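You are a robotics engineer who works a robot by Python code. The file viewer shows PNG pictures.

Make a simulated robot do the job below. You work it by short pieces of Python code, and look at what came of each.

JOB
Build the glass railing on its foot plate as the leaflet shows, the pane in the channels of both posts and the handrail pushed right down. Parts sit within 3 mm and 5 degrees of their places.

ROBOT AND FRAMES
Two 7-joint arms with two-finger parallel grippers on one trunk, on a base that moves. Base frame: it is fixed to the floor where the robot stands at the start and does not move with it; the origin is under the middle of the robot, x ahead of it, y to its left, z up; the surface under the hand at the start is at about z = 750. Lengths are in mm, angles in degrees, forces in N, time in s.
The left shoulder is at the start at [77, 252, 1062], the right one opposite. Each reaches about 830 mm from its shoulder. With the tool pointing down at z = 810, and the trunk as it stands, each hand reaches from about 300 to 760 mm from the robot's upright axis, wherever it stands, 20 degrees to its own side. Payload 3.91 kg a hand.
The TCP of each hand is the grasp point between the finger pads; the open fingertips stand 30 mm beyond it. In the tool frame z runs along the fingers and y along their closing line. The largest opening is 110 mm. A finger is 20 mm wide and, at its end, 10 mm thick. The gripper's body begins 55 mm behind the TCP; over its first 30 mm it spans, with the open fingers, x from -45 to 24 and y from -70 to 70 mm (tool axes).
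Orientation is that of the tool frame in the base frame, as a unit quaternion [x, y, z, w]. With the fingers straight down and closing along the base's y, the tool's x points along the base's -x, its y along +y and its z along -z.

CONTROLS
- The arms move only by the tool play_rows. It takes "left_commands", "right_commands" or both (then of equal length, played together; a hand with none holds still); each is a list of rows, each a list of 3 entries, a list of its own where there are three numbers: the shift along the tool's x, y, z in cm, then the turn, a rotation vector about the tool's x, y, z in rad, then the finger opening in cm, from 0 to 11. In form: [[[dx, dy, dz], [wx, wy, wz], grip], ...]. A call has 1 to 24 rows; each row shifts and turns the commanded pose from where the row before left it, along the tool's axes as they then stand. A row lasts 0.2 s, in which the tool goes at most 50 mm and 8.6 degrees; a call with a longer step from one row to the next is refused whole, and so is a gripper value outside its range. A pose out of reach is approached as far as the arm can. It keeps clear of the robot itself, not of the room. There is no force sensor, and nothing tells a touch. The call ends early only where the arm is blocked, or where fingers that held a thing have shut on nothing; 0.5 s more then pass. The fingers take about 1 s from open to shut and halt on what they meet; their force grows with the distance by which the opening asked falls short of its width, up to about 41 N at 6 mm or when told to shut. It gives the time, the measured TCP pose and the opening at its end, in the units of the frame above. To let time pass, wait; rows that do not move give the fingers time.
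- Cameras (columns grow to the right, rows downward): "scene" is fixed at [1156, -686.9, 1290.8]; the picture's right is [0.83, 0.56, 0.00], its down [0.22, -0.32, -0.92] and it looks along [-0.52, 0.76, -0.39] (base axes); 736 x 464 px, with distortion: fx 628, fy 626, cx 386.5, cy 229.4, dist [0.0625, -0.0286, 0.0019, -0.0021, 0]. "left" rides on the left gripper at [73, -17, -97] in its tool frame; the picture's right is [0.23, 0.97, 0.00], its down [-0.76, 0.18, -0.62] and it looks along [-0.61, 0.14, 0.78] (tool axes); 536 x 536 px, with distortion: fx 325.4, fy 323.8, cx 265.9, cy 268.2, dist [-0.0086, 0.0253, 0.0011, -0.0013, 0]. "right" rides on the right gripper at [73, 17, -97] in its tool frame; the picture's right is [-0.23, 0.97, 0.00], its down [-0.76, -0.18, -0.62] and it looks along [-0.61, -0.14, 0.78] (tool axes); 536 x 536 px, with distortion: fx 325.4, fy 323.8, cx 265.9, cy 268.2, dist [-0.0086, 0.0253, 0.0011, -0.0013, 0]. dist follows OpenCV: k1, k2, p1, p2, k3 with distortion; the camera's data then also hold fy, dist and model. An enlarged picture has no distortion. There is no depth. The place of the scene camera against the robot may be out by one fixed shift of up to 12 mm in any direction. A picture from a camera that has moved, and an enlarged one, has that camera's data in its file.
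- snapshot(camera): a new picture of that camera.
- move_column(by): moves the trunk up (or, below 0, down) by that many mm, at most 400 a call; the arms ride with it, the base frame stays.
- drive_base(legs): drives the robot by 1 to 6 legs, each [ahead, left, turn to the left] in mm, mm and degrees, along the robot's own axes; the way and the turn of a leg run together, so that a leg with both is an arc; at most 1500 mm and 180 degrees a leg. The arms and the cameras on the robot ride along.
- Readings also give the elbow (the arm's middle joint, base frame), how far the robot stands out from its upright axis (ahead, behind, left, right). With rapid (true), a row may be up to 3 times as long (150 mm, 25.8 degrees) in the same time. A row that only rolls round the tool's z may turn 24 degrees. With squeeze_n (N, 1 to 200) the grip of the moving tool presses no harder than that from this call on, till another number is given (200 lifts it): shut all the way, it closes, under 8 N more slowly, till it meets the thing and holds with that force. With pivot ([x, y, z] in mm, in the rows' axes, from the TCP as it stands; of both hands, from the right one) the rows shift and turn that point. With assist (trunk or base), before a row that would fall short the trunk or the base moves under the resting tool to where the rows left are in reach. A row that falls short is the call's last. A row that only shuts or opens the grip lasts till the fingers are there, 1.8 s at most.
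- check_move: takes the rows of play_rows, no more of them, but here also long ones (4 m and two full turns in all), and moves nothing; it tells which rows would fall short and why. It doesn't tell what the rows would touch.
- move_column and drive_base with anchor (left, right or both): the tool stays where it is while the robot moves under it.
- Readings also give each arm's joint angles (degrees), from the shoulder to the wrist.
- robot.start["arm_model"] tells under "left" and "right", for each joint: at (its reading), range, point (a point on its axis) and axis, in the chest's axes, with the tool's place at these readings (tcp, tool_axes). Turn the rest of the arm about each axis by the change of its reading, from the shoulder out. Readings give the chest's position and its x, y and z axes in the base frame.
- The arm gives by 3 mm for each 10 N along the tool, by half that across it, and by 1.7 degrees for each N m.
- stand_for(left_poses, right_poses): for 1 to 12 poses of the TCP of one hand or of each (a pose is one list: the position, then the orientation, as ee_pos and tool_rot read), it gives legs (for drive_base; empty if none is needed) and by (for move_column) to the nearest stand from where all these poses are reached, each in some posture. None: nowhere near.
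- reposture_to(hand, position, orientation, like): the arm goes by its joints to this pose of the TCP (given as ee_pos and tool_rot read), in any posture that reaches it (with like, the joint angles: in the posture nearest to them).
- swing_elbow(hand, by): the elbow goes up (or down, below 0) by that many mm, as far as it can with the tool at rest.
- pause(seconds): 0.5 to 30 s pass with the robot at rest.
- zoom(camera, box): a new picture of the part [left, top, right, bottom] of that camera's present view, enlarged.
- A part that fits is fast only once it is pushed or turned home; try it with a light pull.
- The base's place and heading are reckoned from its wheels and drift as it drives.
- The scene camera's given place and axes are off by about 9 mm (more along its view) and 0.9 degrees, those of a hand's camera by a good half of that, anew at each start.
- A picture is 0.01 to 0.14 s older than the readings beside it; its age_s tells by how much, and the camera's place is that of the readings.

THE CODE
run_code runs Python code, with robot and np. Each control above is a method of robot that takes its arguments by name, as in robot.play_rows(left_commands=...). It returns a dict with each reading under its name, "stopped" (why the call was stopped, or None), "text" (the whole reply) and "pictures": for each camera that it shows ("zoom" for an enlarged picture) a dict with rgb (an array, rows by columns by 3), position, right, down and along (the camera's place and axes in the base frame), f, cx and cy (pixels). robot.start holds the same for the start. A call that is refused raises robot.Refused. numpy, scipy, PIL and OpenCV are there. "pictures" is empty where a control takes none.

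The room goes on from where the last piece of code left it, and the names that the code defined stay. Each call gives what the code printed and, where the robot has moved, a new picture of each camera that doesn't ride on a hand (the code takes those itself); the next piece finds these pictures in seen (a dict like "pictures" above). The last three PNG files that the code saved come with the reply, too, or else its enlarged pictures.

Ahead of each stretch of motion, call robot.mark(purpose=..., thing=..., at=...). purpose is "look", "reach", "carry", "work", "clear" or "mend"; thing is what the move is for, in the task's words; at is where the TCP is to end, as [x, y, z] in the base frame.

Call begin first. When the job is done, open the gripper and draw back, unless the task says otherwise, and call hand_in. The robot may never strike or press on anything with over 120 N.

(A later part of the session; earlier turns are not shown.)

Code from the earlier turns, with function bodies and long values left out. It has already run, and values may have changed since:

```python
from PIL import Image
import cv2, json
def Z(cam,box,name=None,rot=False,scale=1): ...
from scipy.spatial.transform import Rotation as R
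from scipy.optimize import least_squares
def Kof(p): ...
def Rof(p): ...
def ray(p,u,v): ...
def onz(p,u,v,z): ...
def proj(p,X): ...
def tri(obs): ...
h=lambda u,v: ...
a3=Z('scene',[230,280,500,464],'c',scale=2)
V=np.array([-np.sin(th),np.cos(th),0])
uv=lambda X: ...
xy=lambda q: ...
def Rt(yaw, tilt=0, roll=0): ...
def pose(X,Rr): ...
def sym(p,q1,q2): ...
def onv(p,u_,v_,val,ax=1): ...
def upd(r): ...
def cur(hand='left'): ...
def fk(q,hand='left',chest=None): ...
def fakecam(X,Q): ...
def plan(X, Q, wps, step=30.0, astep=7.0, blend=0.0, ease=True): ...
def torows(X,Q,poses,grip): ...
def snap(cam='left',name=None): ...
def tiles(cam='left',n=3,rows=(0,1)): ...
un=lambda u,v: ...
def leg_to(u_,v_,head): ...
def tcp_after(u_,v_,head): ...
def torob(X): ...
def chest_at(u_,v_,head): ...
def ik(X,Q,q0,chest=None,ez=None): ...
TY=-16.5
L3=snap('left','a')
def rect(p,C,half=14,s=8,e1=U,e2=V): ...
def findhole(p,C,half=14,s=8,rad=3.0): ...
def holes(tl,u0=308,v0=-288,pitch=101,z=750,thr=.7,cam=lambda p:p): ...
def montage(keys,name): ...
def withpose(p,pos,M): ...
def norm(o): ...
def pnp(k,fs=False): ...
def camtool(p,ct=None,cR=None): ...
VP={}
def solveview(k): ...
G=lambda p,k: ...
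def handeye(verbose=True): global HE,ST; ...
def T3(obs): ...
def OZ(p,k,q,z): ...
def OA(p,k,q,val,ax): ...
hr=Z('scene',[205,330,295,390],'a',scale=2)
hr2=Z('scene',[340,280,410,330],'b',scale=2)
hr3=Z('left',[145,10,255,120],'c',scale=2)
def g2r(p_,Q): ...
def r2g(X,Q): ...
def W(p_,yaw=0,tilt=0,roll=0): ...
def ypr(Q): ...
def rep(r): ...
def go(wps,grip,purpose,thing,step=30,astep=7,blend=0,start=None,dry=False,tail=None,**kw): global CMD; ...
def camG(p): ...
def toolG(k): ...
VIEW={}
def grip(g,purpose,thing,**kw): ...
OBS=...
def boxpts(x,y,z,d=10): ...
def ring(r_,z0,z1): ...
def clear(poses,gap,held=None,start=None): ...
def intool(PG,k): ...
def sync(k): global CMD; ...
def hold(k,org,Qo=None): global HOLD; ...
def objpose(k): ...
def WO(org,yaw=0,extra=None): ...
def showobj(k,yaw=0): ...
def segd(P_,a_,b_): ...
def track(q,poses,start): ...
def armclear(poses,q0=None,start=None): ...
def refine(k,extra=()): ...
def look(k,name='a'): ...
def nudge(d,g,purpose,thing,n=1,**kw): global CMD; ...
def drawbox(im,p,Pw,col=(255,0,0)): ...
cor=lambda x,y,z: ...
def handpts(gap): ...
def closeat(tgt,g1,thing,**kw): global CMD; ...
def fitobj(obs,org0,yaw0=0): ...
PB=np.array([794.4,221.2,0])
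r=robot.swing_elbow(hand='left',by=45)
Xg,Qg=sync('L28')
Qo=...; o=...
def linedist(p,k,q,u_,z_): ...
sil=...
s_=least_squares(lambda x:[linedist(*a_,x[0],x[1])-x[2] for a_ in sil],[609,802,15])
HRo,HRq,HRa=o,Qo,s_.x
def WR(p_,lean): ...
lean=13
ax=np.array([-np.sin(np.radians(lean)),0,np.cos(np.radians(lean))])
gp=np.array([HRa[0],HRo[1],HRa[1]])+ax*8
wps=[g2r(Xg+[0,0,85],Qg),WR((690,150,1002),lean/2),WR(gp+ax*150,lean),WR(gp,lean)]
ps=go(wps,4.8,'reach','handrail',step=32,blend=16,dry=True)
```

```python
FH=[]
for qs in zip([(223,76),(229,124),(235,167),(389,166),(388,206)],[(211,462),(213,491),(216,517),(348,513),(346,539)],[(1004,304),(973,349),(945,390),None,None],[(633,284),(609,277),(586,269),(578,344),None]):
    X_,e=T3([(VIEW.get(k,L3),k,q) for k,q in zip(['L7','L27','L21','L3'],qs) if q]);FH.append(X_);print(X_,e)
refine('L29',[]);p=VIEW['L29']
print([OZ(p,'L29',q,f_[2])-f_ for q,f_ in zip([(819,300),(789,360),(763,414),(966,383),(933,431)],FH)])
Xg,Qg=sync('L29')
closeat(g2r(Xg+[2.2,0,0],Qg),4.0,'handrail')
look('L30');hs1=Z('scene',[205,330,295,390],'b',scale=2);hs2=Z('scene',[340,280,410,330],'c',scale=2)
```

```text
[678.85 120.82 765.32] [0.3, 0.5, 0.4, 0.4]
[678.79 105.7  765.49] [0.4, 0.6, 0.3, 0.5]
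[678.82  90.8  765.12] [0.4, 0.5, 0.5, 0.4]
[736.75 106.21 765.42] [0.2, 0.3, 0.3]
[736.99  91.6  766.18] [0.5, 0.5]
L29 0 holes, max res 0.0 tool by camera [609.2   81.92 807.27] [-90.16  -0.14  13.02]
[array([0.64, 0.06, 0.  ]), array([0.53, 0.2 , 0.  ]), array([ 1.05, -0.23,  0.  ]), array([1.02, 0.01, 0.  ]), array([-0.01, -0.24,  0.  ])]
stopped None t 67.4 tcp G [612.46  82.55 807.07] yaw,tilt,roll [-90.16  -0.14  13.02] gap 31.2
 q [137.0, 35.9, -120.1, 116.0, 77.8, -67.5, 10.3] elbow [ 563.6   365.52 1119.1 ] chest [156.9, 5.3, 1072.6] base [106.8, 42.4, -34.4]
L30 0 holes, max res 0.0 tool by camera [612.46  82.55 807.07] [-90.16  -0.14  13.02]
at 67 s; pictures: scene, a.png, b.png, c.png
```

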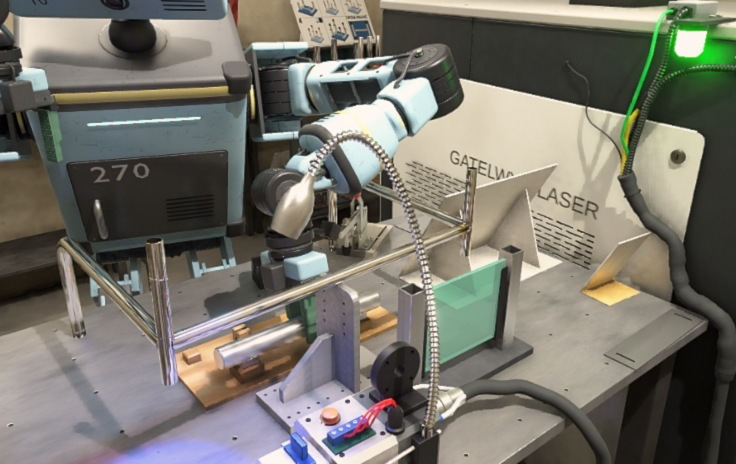

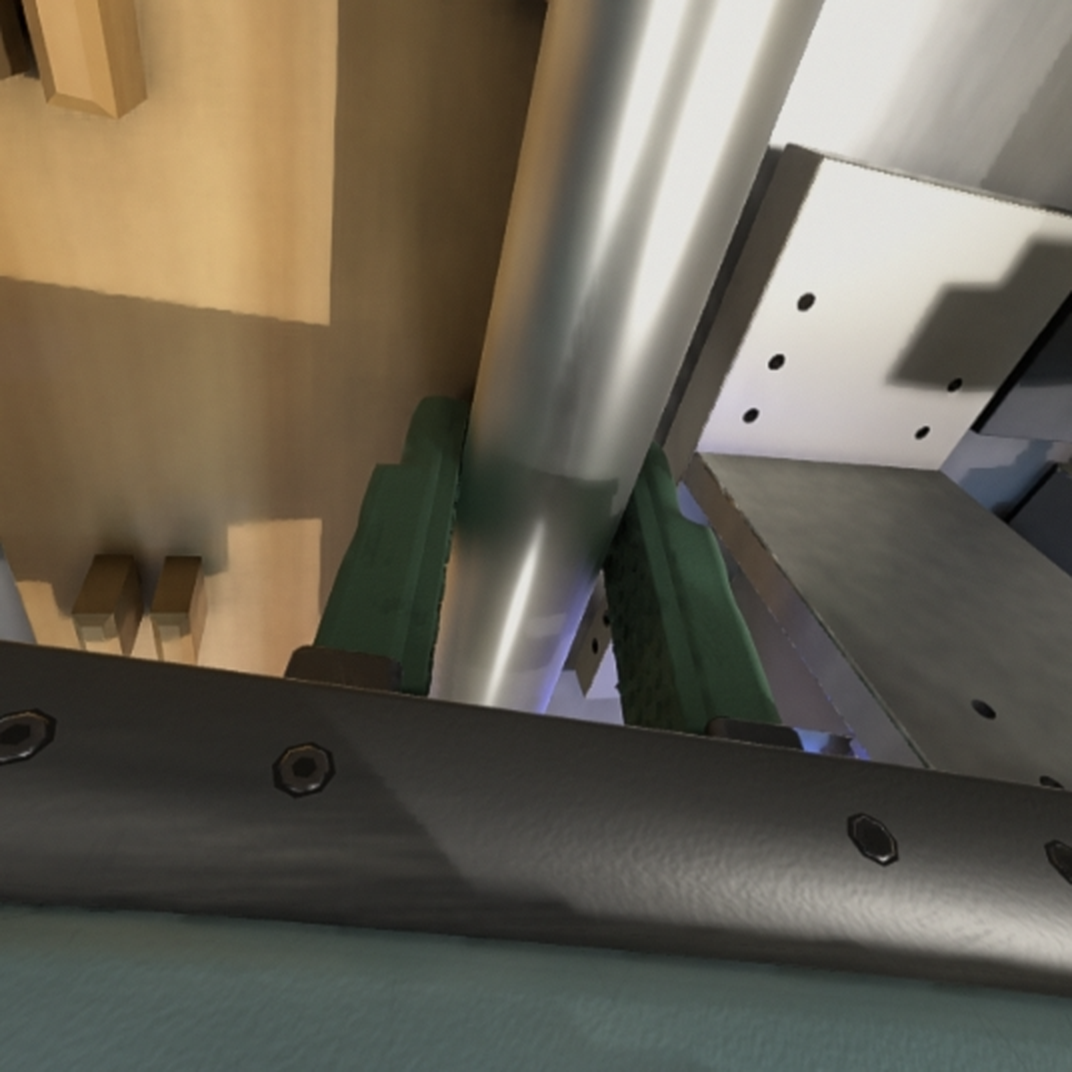

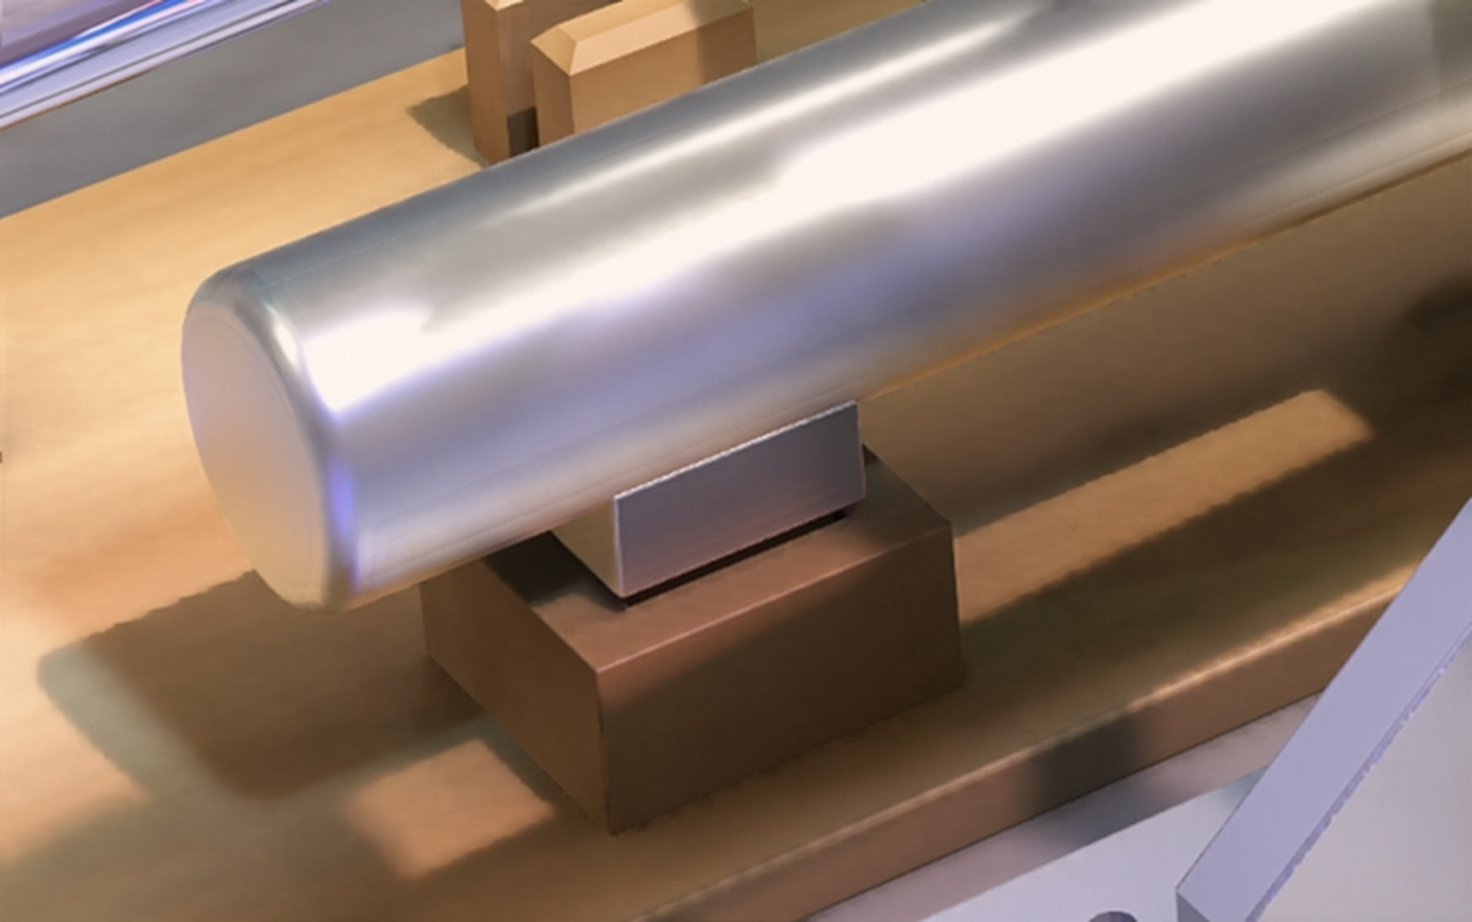

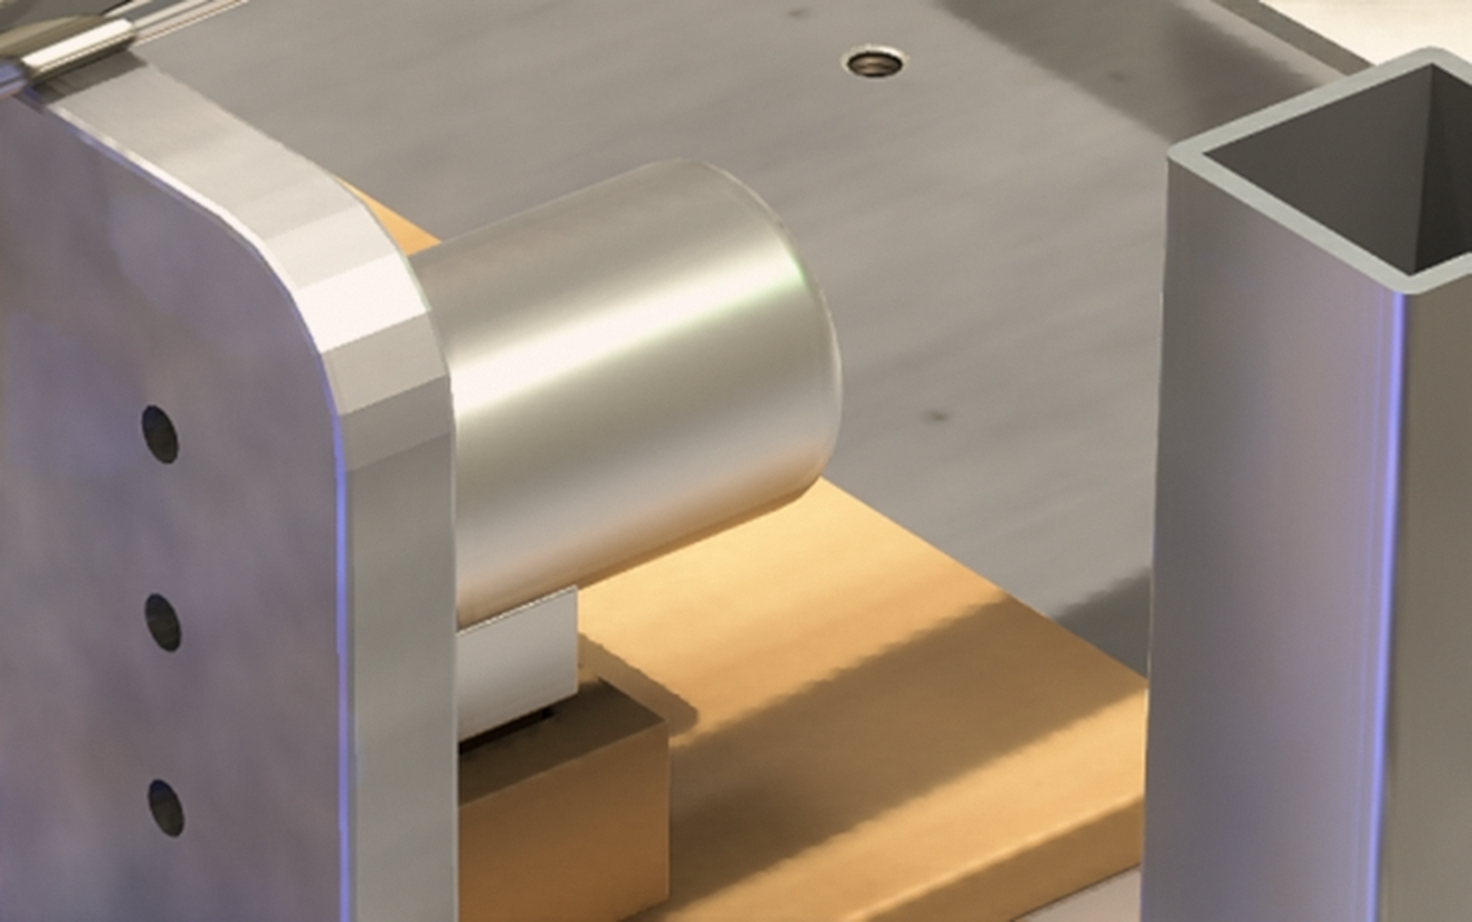

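```python
def norm(o):
    p=o['p'];d=p.get('dist',None)
    return cv2.undistortPoints(np.array([[o['px']]],float),Kof(p),np.array(d,float) if d is not None else None)[0,0]
refine('L30',[(VIEW['L30'],q,f_) for q,f_ in zip([(806,301),(776,361.5),(751,415.5),(954.5,384.5),(922,432.5)],FH)])
print('silhouette radius',[round(linedist(VIEW['L30'],'L30',q,614,799.4),2) for q in [(548,2),(485,340),(440,640),(823,2),(690,345),(560,675)]])
hold('L30',(614.05,82.05,778.2));Xg,Qg=sync('L30');OBS.pop('rail')
held=intool(np.vstack([boxpts((598,630),(-53,217),(783,815)),boxpts((602,626),(-25,0),(758,783)),boxpts((602,626),(165,190),(758,783))]),'L30')
HC=np.array([797.55,221.4,0])
wps=[g2r(Xg+[0,0,45],Qg),g2r(Xg+[-8,8,150],Qg),g2r((640,130,1015),Qg),g2r((735,152,1018),Qg),g2r((785,195,1012),Qg),WO(HC+[0,0,968],.27),WO(HC+[0,0,954],.27)]
ps=go(wps,0,'carry','handrail',step=28,blend=11,dry=True);clear(ps,31,held);armclear(ps)
go(wps,0,'carry','handrail',step=28,blend=11)
look('L31');showobj('L31')
hL=Z('scene',[475,210,555,262],'b',scale=2);hR=Z('scene',[372,245,452,297],'c',scale=2)
```

```text
L30 0 holes, max res 7.1 tool by camera [612.2   82.38 806.88] [-90.04  -0.15  13.05]
silhouette radius [np.float64(16.01), np.float64(15.9), np.float64(13.06), np.float64(15.89), np.float64(16.2), np.float64(16.21)]
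17 rows: every row is in reach
{'cross': (31, 11), 'tubeL': (68, 13), 'stubL': (29, 12), 'goose': (67, 15), 'lamp': (33, 11), 'fix': (14, 1), 'ring': (66, 16), 'postR': (10, 16), 'postL': (10, 16), 'pane': (22, 16)}
arm {'fix': (77, 0)} end q [ 149.   48. -112.   81.   97.  -82.  -40.] elbow [ 526.  432. 1160.] limit margin [ 13.  59.  28.  26.  62.  29. 132.]
17 rows: every row is in reach
stopped None t 71.3 tcp G [797.11 221.32 983.17] yaw,tilt,roll [-89.74  -0.16  12.93] gap 31.2
 q [143.2, 48.7, -104.2, 81.0, 93.4, -85.7, -40.4] elbow [ 532.12  435.15 1141.4 ] chest [158.3, 5.7, 1074.0] base [106.8, 42.4, -34.4]
L31 1 holes, max res 0.2 tool by camera [797.04 221.09 983.25] [-89.74  -0.13  12.92]
object [798.82 220.76 954.56] rot err about u,v,z [-0.02  0.13  0.3 ]
at 71 s; pictures: scene, a.png, b.png, c.png
```

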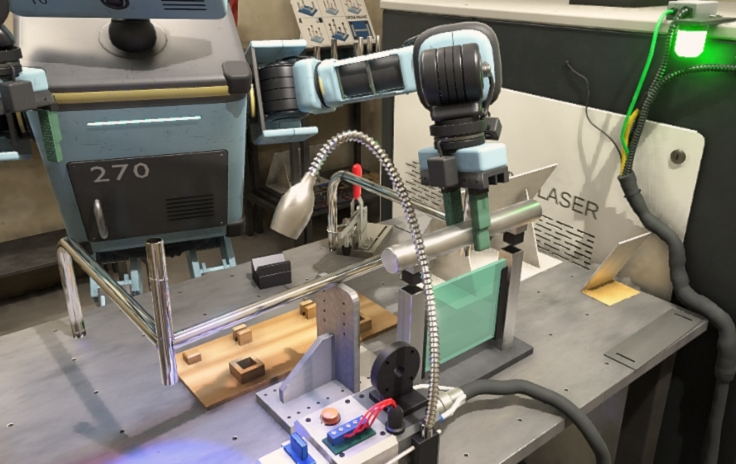

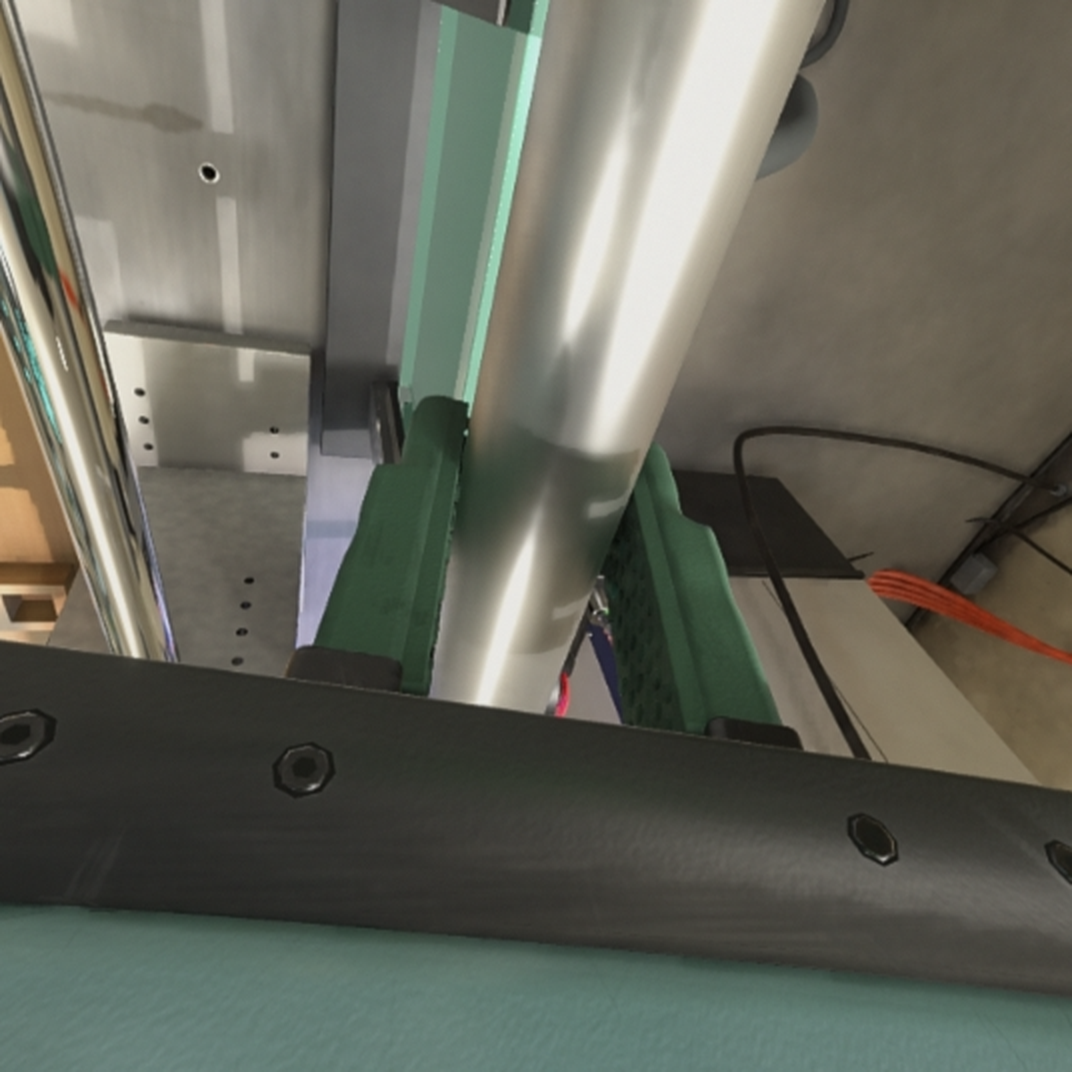

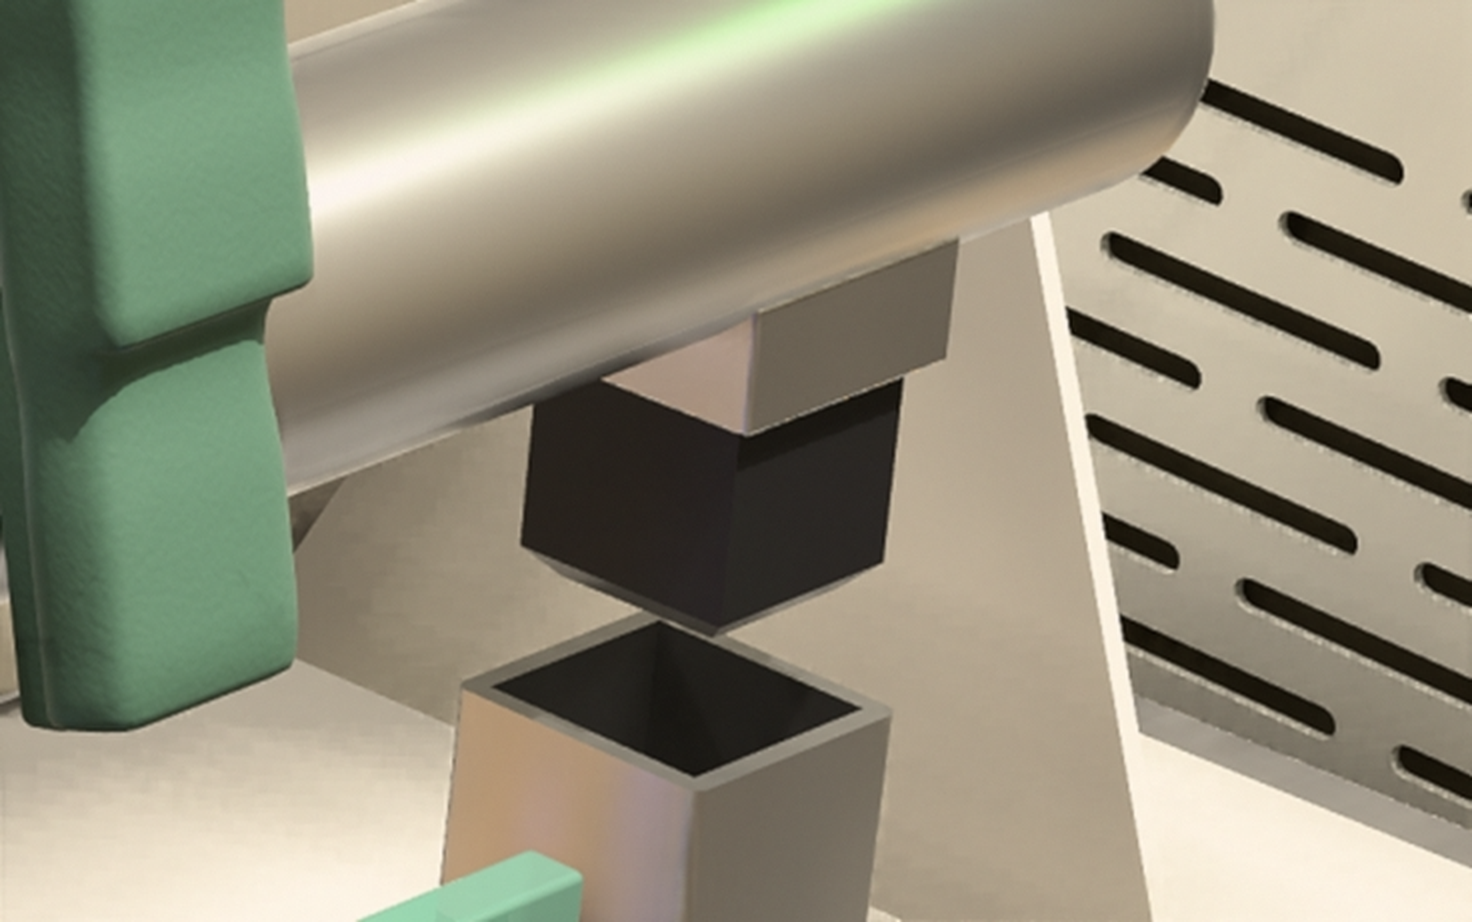

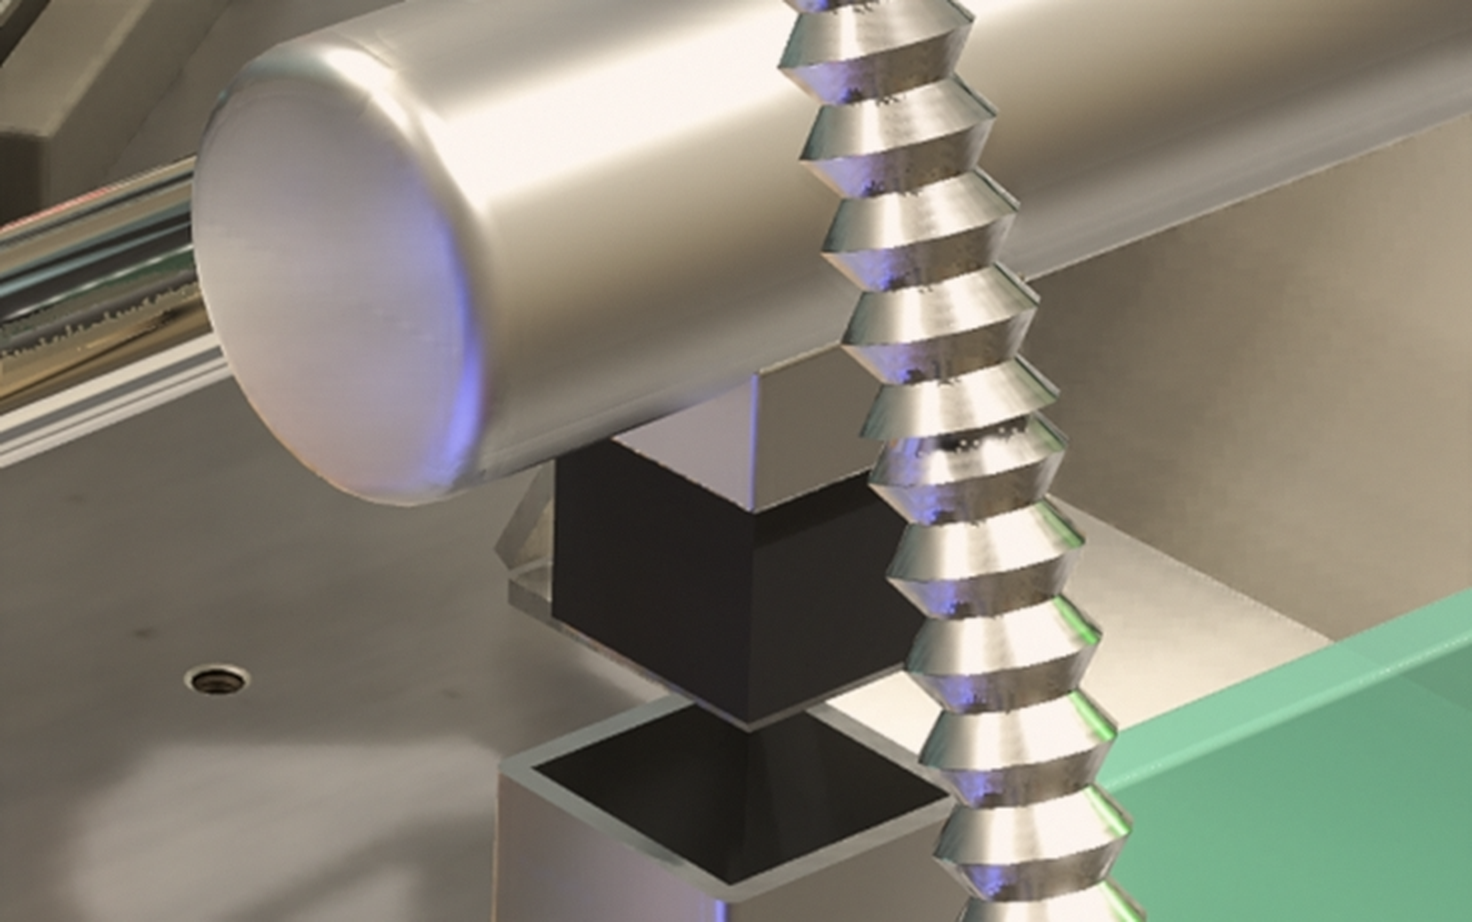

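```python
refine('L31',[(VIEW['L31'],q,f_) for q,f_ in zip([(139.5,391.5),(144,420),(148.5,447),(274,430),(274,455)],FH)]);showobj('L31')
X_,Q_=objpose('L31')
obs=[(hL,'S',(746,437),(12.5,82.5,0)),(hL,'S',(947,357),(12.5,107.5,0)),(hR,'S',(753,514),(12.5,-107.5,0)),(hL,'S',(520,544),(-10.2,84.8,-17)),(hL,'S',(883,562),(10.2,105.2,-17)),(hL,'S',(718,627),(10.2,84.8,-17)),(hR,'S',(552,614),(-10.2,-105.2,-17)),(hR,'S',(748,725),(10.2,-105.2,-17))]
for p,k,q,m in obs:
    Pw=xy(X_)+Q_.apply(xy(m));d=(Pw-VP['S'][0])@VP['S'][1][:,2]
    print(m,'seen minus predicted, mm (right, down)',(np.array(h(*q))-proj(G(p,k),Pw)[0])/p['f']*d)
print('mouths',np.mean([OZ(hL,'S',q,922.9) for q in [(495,687),(861,709)]],0),np.mean([OZ(hR,'S',q,923.2) for q in [(533,768),(950,795)]],0))
sync('L31');ps=go([WO(HC+[0,0,910],.27)],0,'work','handrail',step=6,dry=True);clear(ps,31);armclear(ps);
```

```text
L31 1 holes, max res 2.3 tool by camera [797.14 221.16 983.34] [-89.67  -0.15  12.9 ]
object [798.92 220.83 954.65] rot err about u,v,z [-0.    0.15  0.37]
(12.5, 82.5, 0) seen minus predicted, mm (right, down) [0.24 0.8 ]
(12.5, 107.5, 0) seen minus predicted, mm (right, down) [0.05 0.68]
(12.5, -107.5, 0) seen minus predicted, mm (right, down) [0.3  0.75]
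(-10.2, 84.8, -17) seen minus predicted, mm (right, down) [0.29 1.41]
(10.2, 105.2, -17) seen minus predicted, mm (right, down) [-0.01  1.48]
(10.2, 84.8, -17) seen minus predicted, mm (right, down) [-0.01  1.38]
(-10.2, -105.2, -17) seen minus predicted, mm (right, down) [0.47 1.29]
(10.2, -105.2, -17) seen minus predicted, mm (right, down) [0.33 1.45]
mouths [797.33 316.31 922.9 ] [798.3  126.38 923.2 ]
9 rows: every row is in reach
{'cross': (46, 8), 'stubL': (29, 8), 'pane': (4, 7)}
arm {'stubL': (46, 8)} end q [ 140.   50. -106.   84.   91.  -81.  -38.] elbow [ 533.  440. 1125.] limit margin [ 27.  72.  41.  60.  71.  30. 132.]
at 71 s; pictures: scene
```

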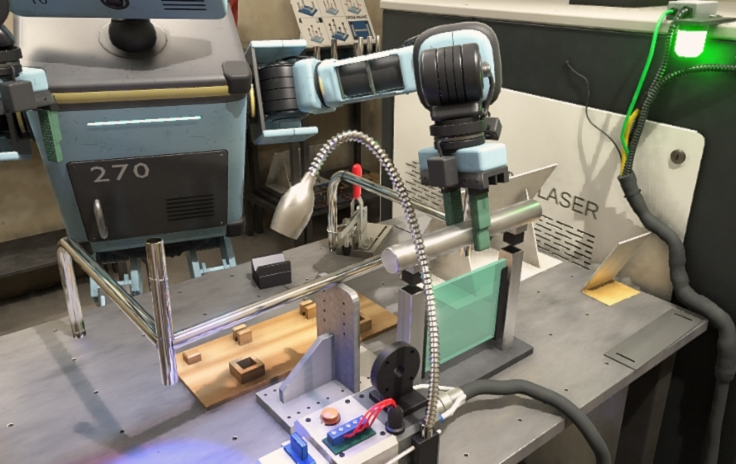

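```python
hold('L31',X_+[0.25,0,-0.7],Q_);Xg,Qg=sync('L31')
go([WO((797.8,221.3,948),.3)],0,'work','handrail',step=5,tail=([WO((797.5,221.3,934),.3)],5))
look('L32',None);showobj('L32')
hL=Z('scene',[475,215,555,267],'b',scale=2);hR=Z('scene',[372,250,452,302],'c',scale=2)
```

```text
6 rows: every row is in reach
stopped None t 72.8 tcp G [794.6  222.78 963.57] yaw,tilt,roll [-89.85  -0.03  13.12] gap 31.2
 q [141.4, 49.7, -104.4, 83.0, 91.9, -83.7, -39.2] elbow [ 530.03  441.52 1132.3 ] chest [158.3, 5.8, 1074.0] base [106.8, 42.4, -34.4]
L32 1 holes, max res 0.8 tool by camera [795.38 222.31 963.72] [-89.82   0.03  13.21]
object [797.57 221.89 934.35] rot err about u,v,z [-0.18 -0.16  0.22]
at 73 s; pictures: scene, b.png, c.png
```

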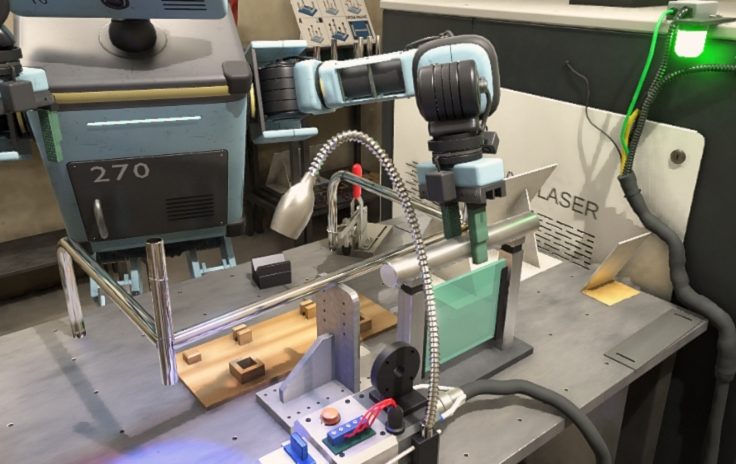

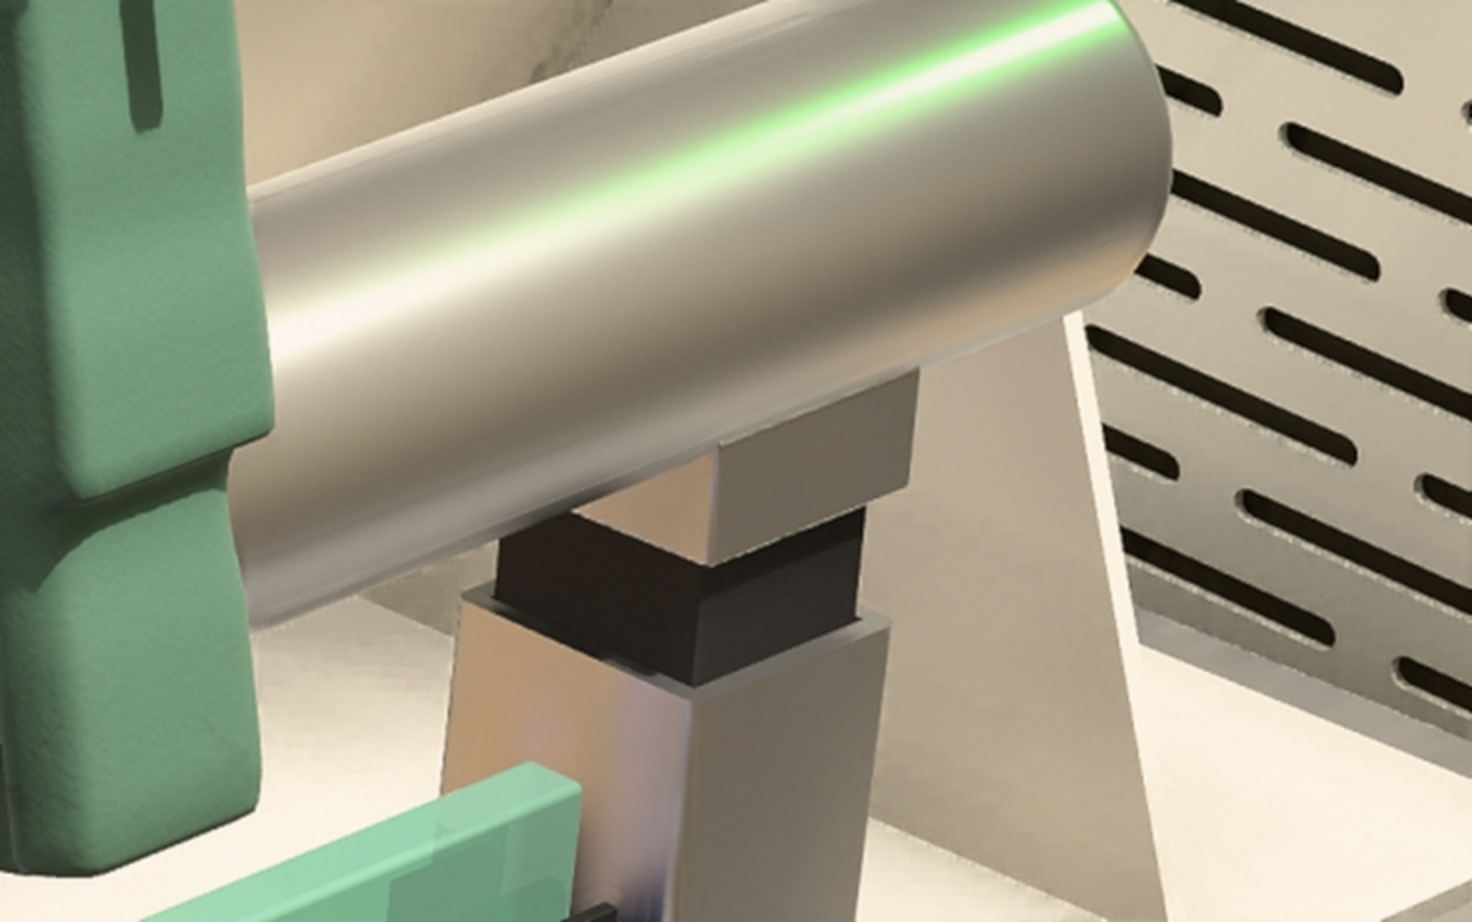

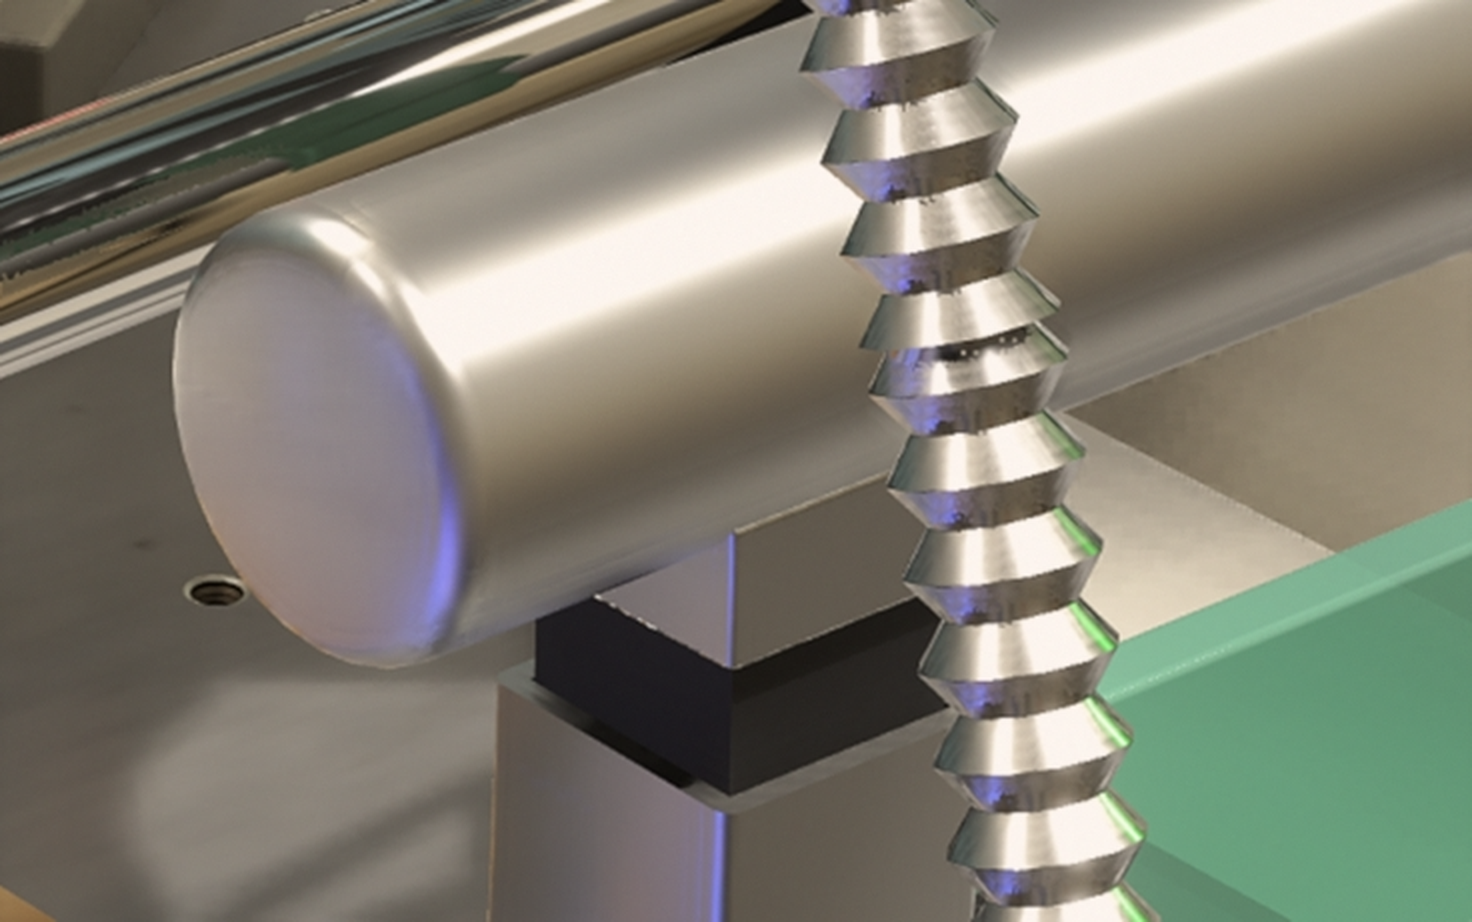

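```python
sync('L32')
go([WO((795.6,221.3,926),.1),WO((796,221.3,912),.1)],0,'work','handrail',step=4)
look('L33',None);showobj('L33')
def joints():
    global hL,hR
    hL=Z('scene',[475,220,555,272],'b',scale=2);hR=Z('scene',[372,255,452,307],'c',scale=2)
joints()
```

```text
7 rows: every row is in reach
stopped None t 74.7 tcp G [794.47 221.8  951.87] yaw,tilt,roll [-89.83  -0.17  13.51] gap 31.2
 q [139.9, 50.0, -104.2, 83.7, 90.7, -82.6, -38.6] elbow [ 531.71  439.72 1127.8 ] chest [156.3, 6.0, 1073.1] base [106.8, 42.4, -34.4]
L33 1 holes, max res 0.6 tool by camera [794.06 221.41 952.02] [-89.84  -0.12  13.45]
object [796.37 221.07 922.66] rot err about u,v,z [-0.03 -0.41  0.2 ]
at 75 s; pictures: scene, b.png, c.png
```

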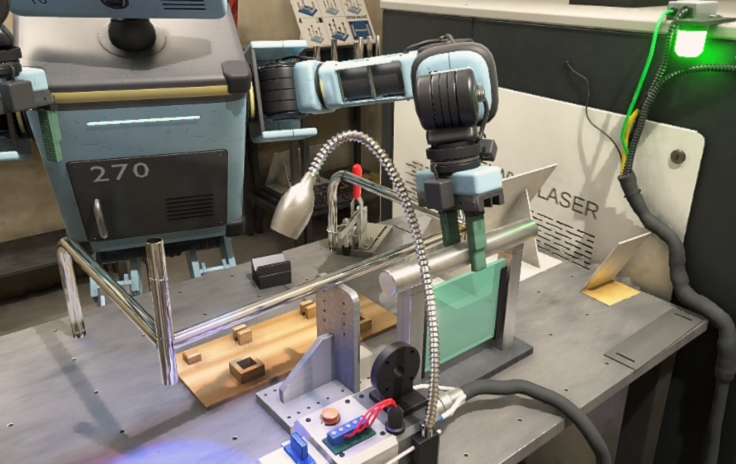

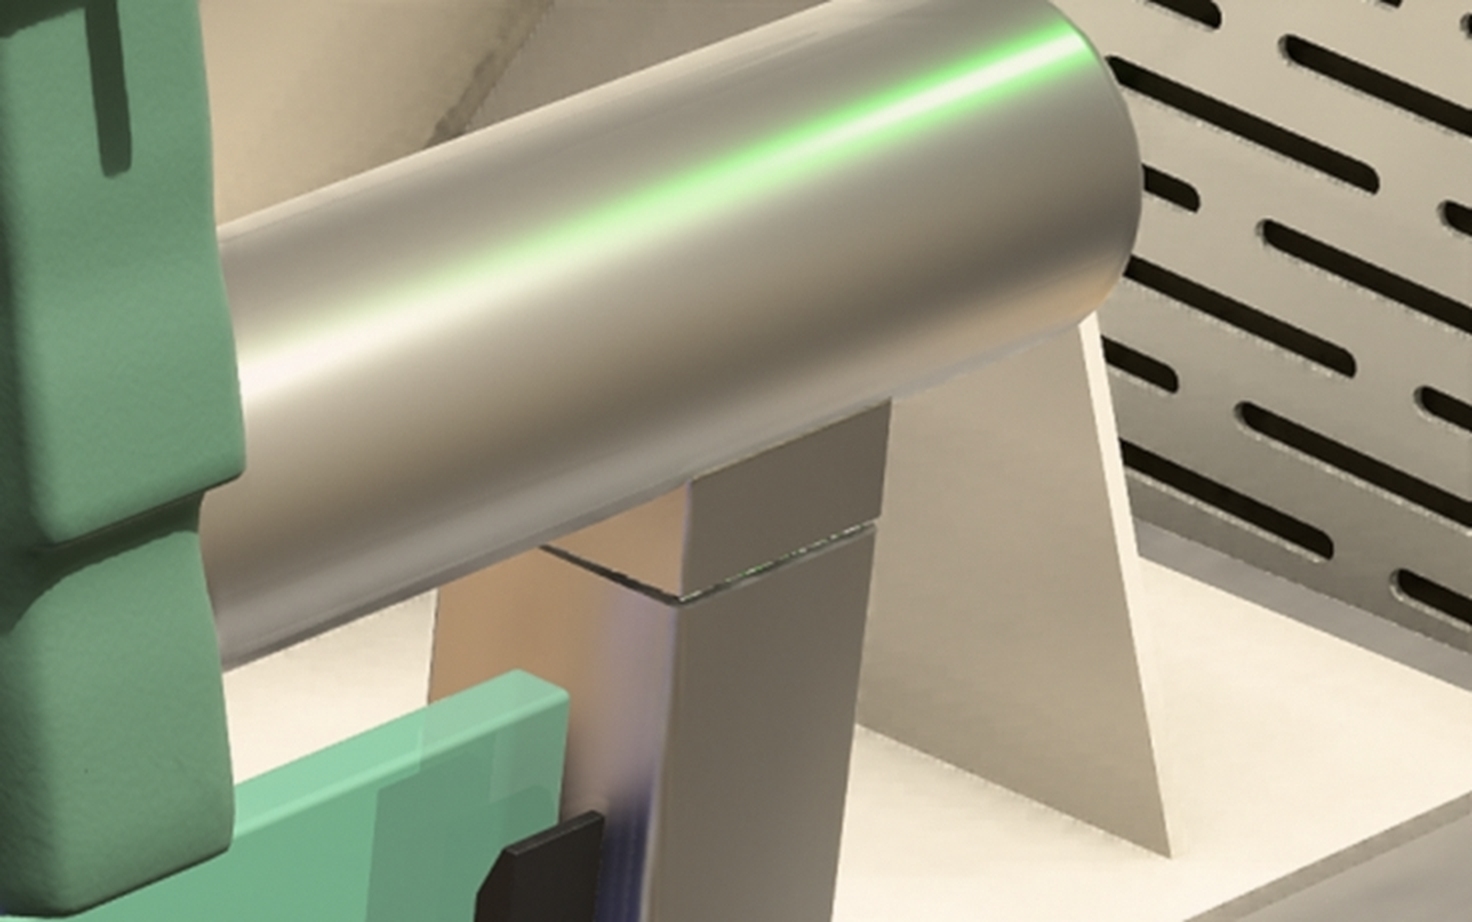

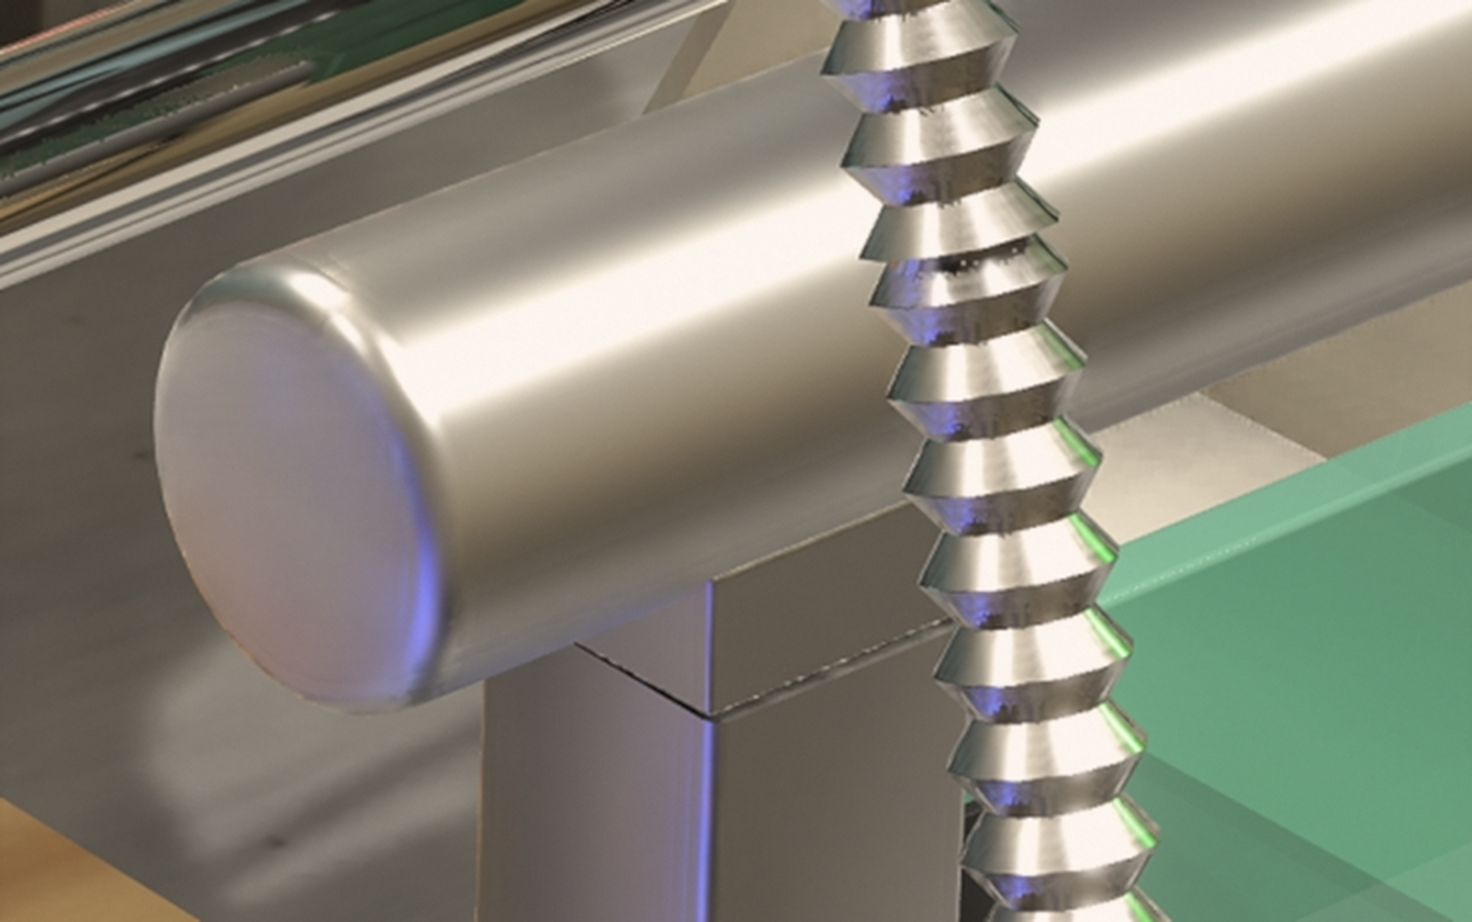

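```python
f0=Z('scene',[470,320,550,370])
nudge([-0.8,0,12.5],0,'work','handrail',n=3)
look('L34',None);showobj('L34')
f1=Z('scene',[470,320,550,370]);Image.fromarray(np.hstack([f0['rgb'],f1['rgb']])).save('a.png')
joints()
```

```text
stopped None t 76.0 tcp G [794.74 221.57 952.17] yaw,tilt,roll [-89.83  -0.19  13.1 ] gap 31.2
 q [141.0, 49.9, -105.7, 83.8, 91.7, -82.2, -38.5] elbow [ 530.06  438.61 1132.1 ] chest [158.5, 6.3, 1074.6] base [106.8, 42.4, -34.5]
L34 1 holes, max res 0.3 tool by camera [794.59 221.26 952.29] [-89.83  -0.15  13.08]
object [796.7  220.93 922.91] rot err about u,v,z [ 0.   -0.03  0.21]
at 76 s; pictures: scene, a.png, b.png, c.png
```

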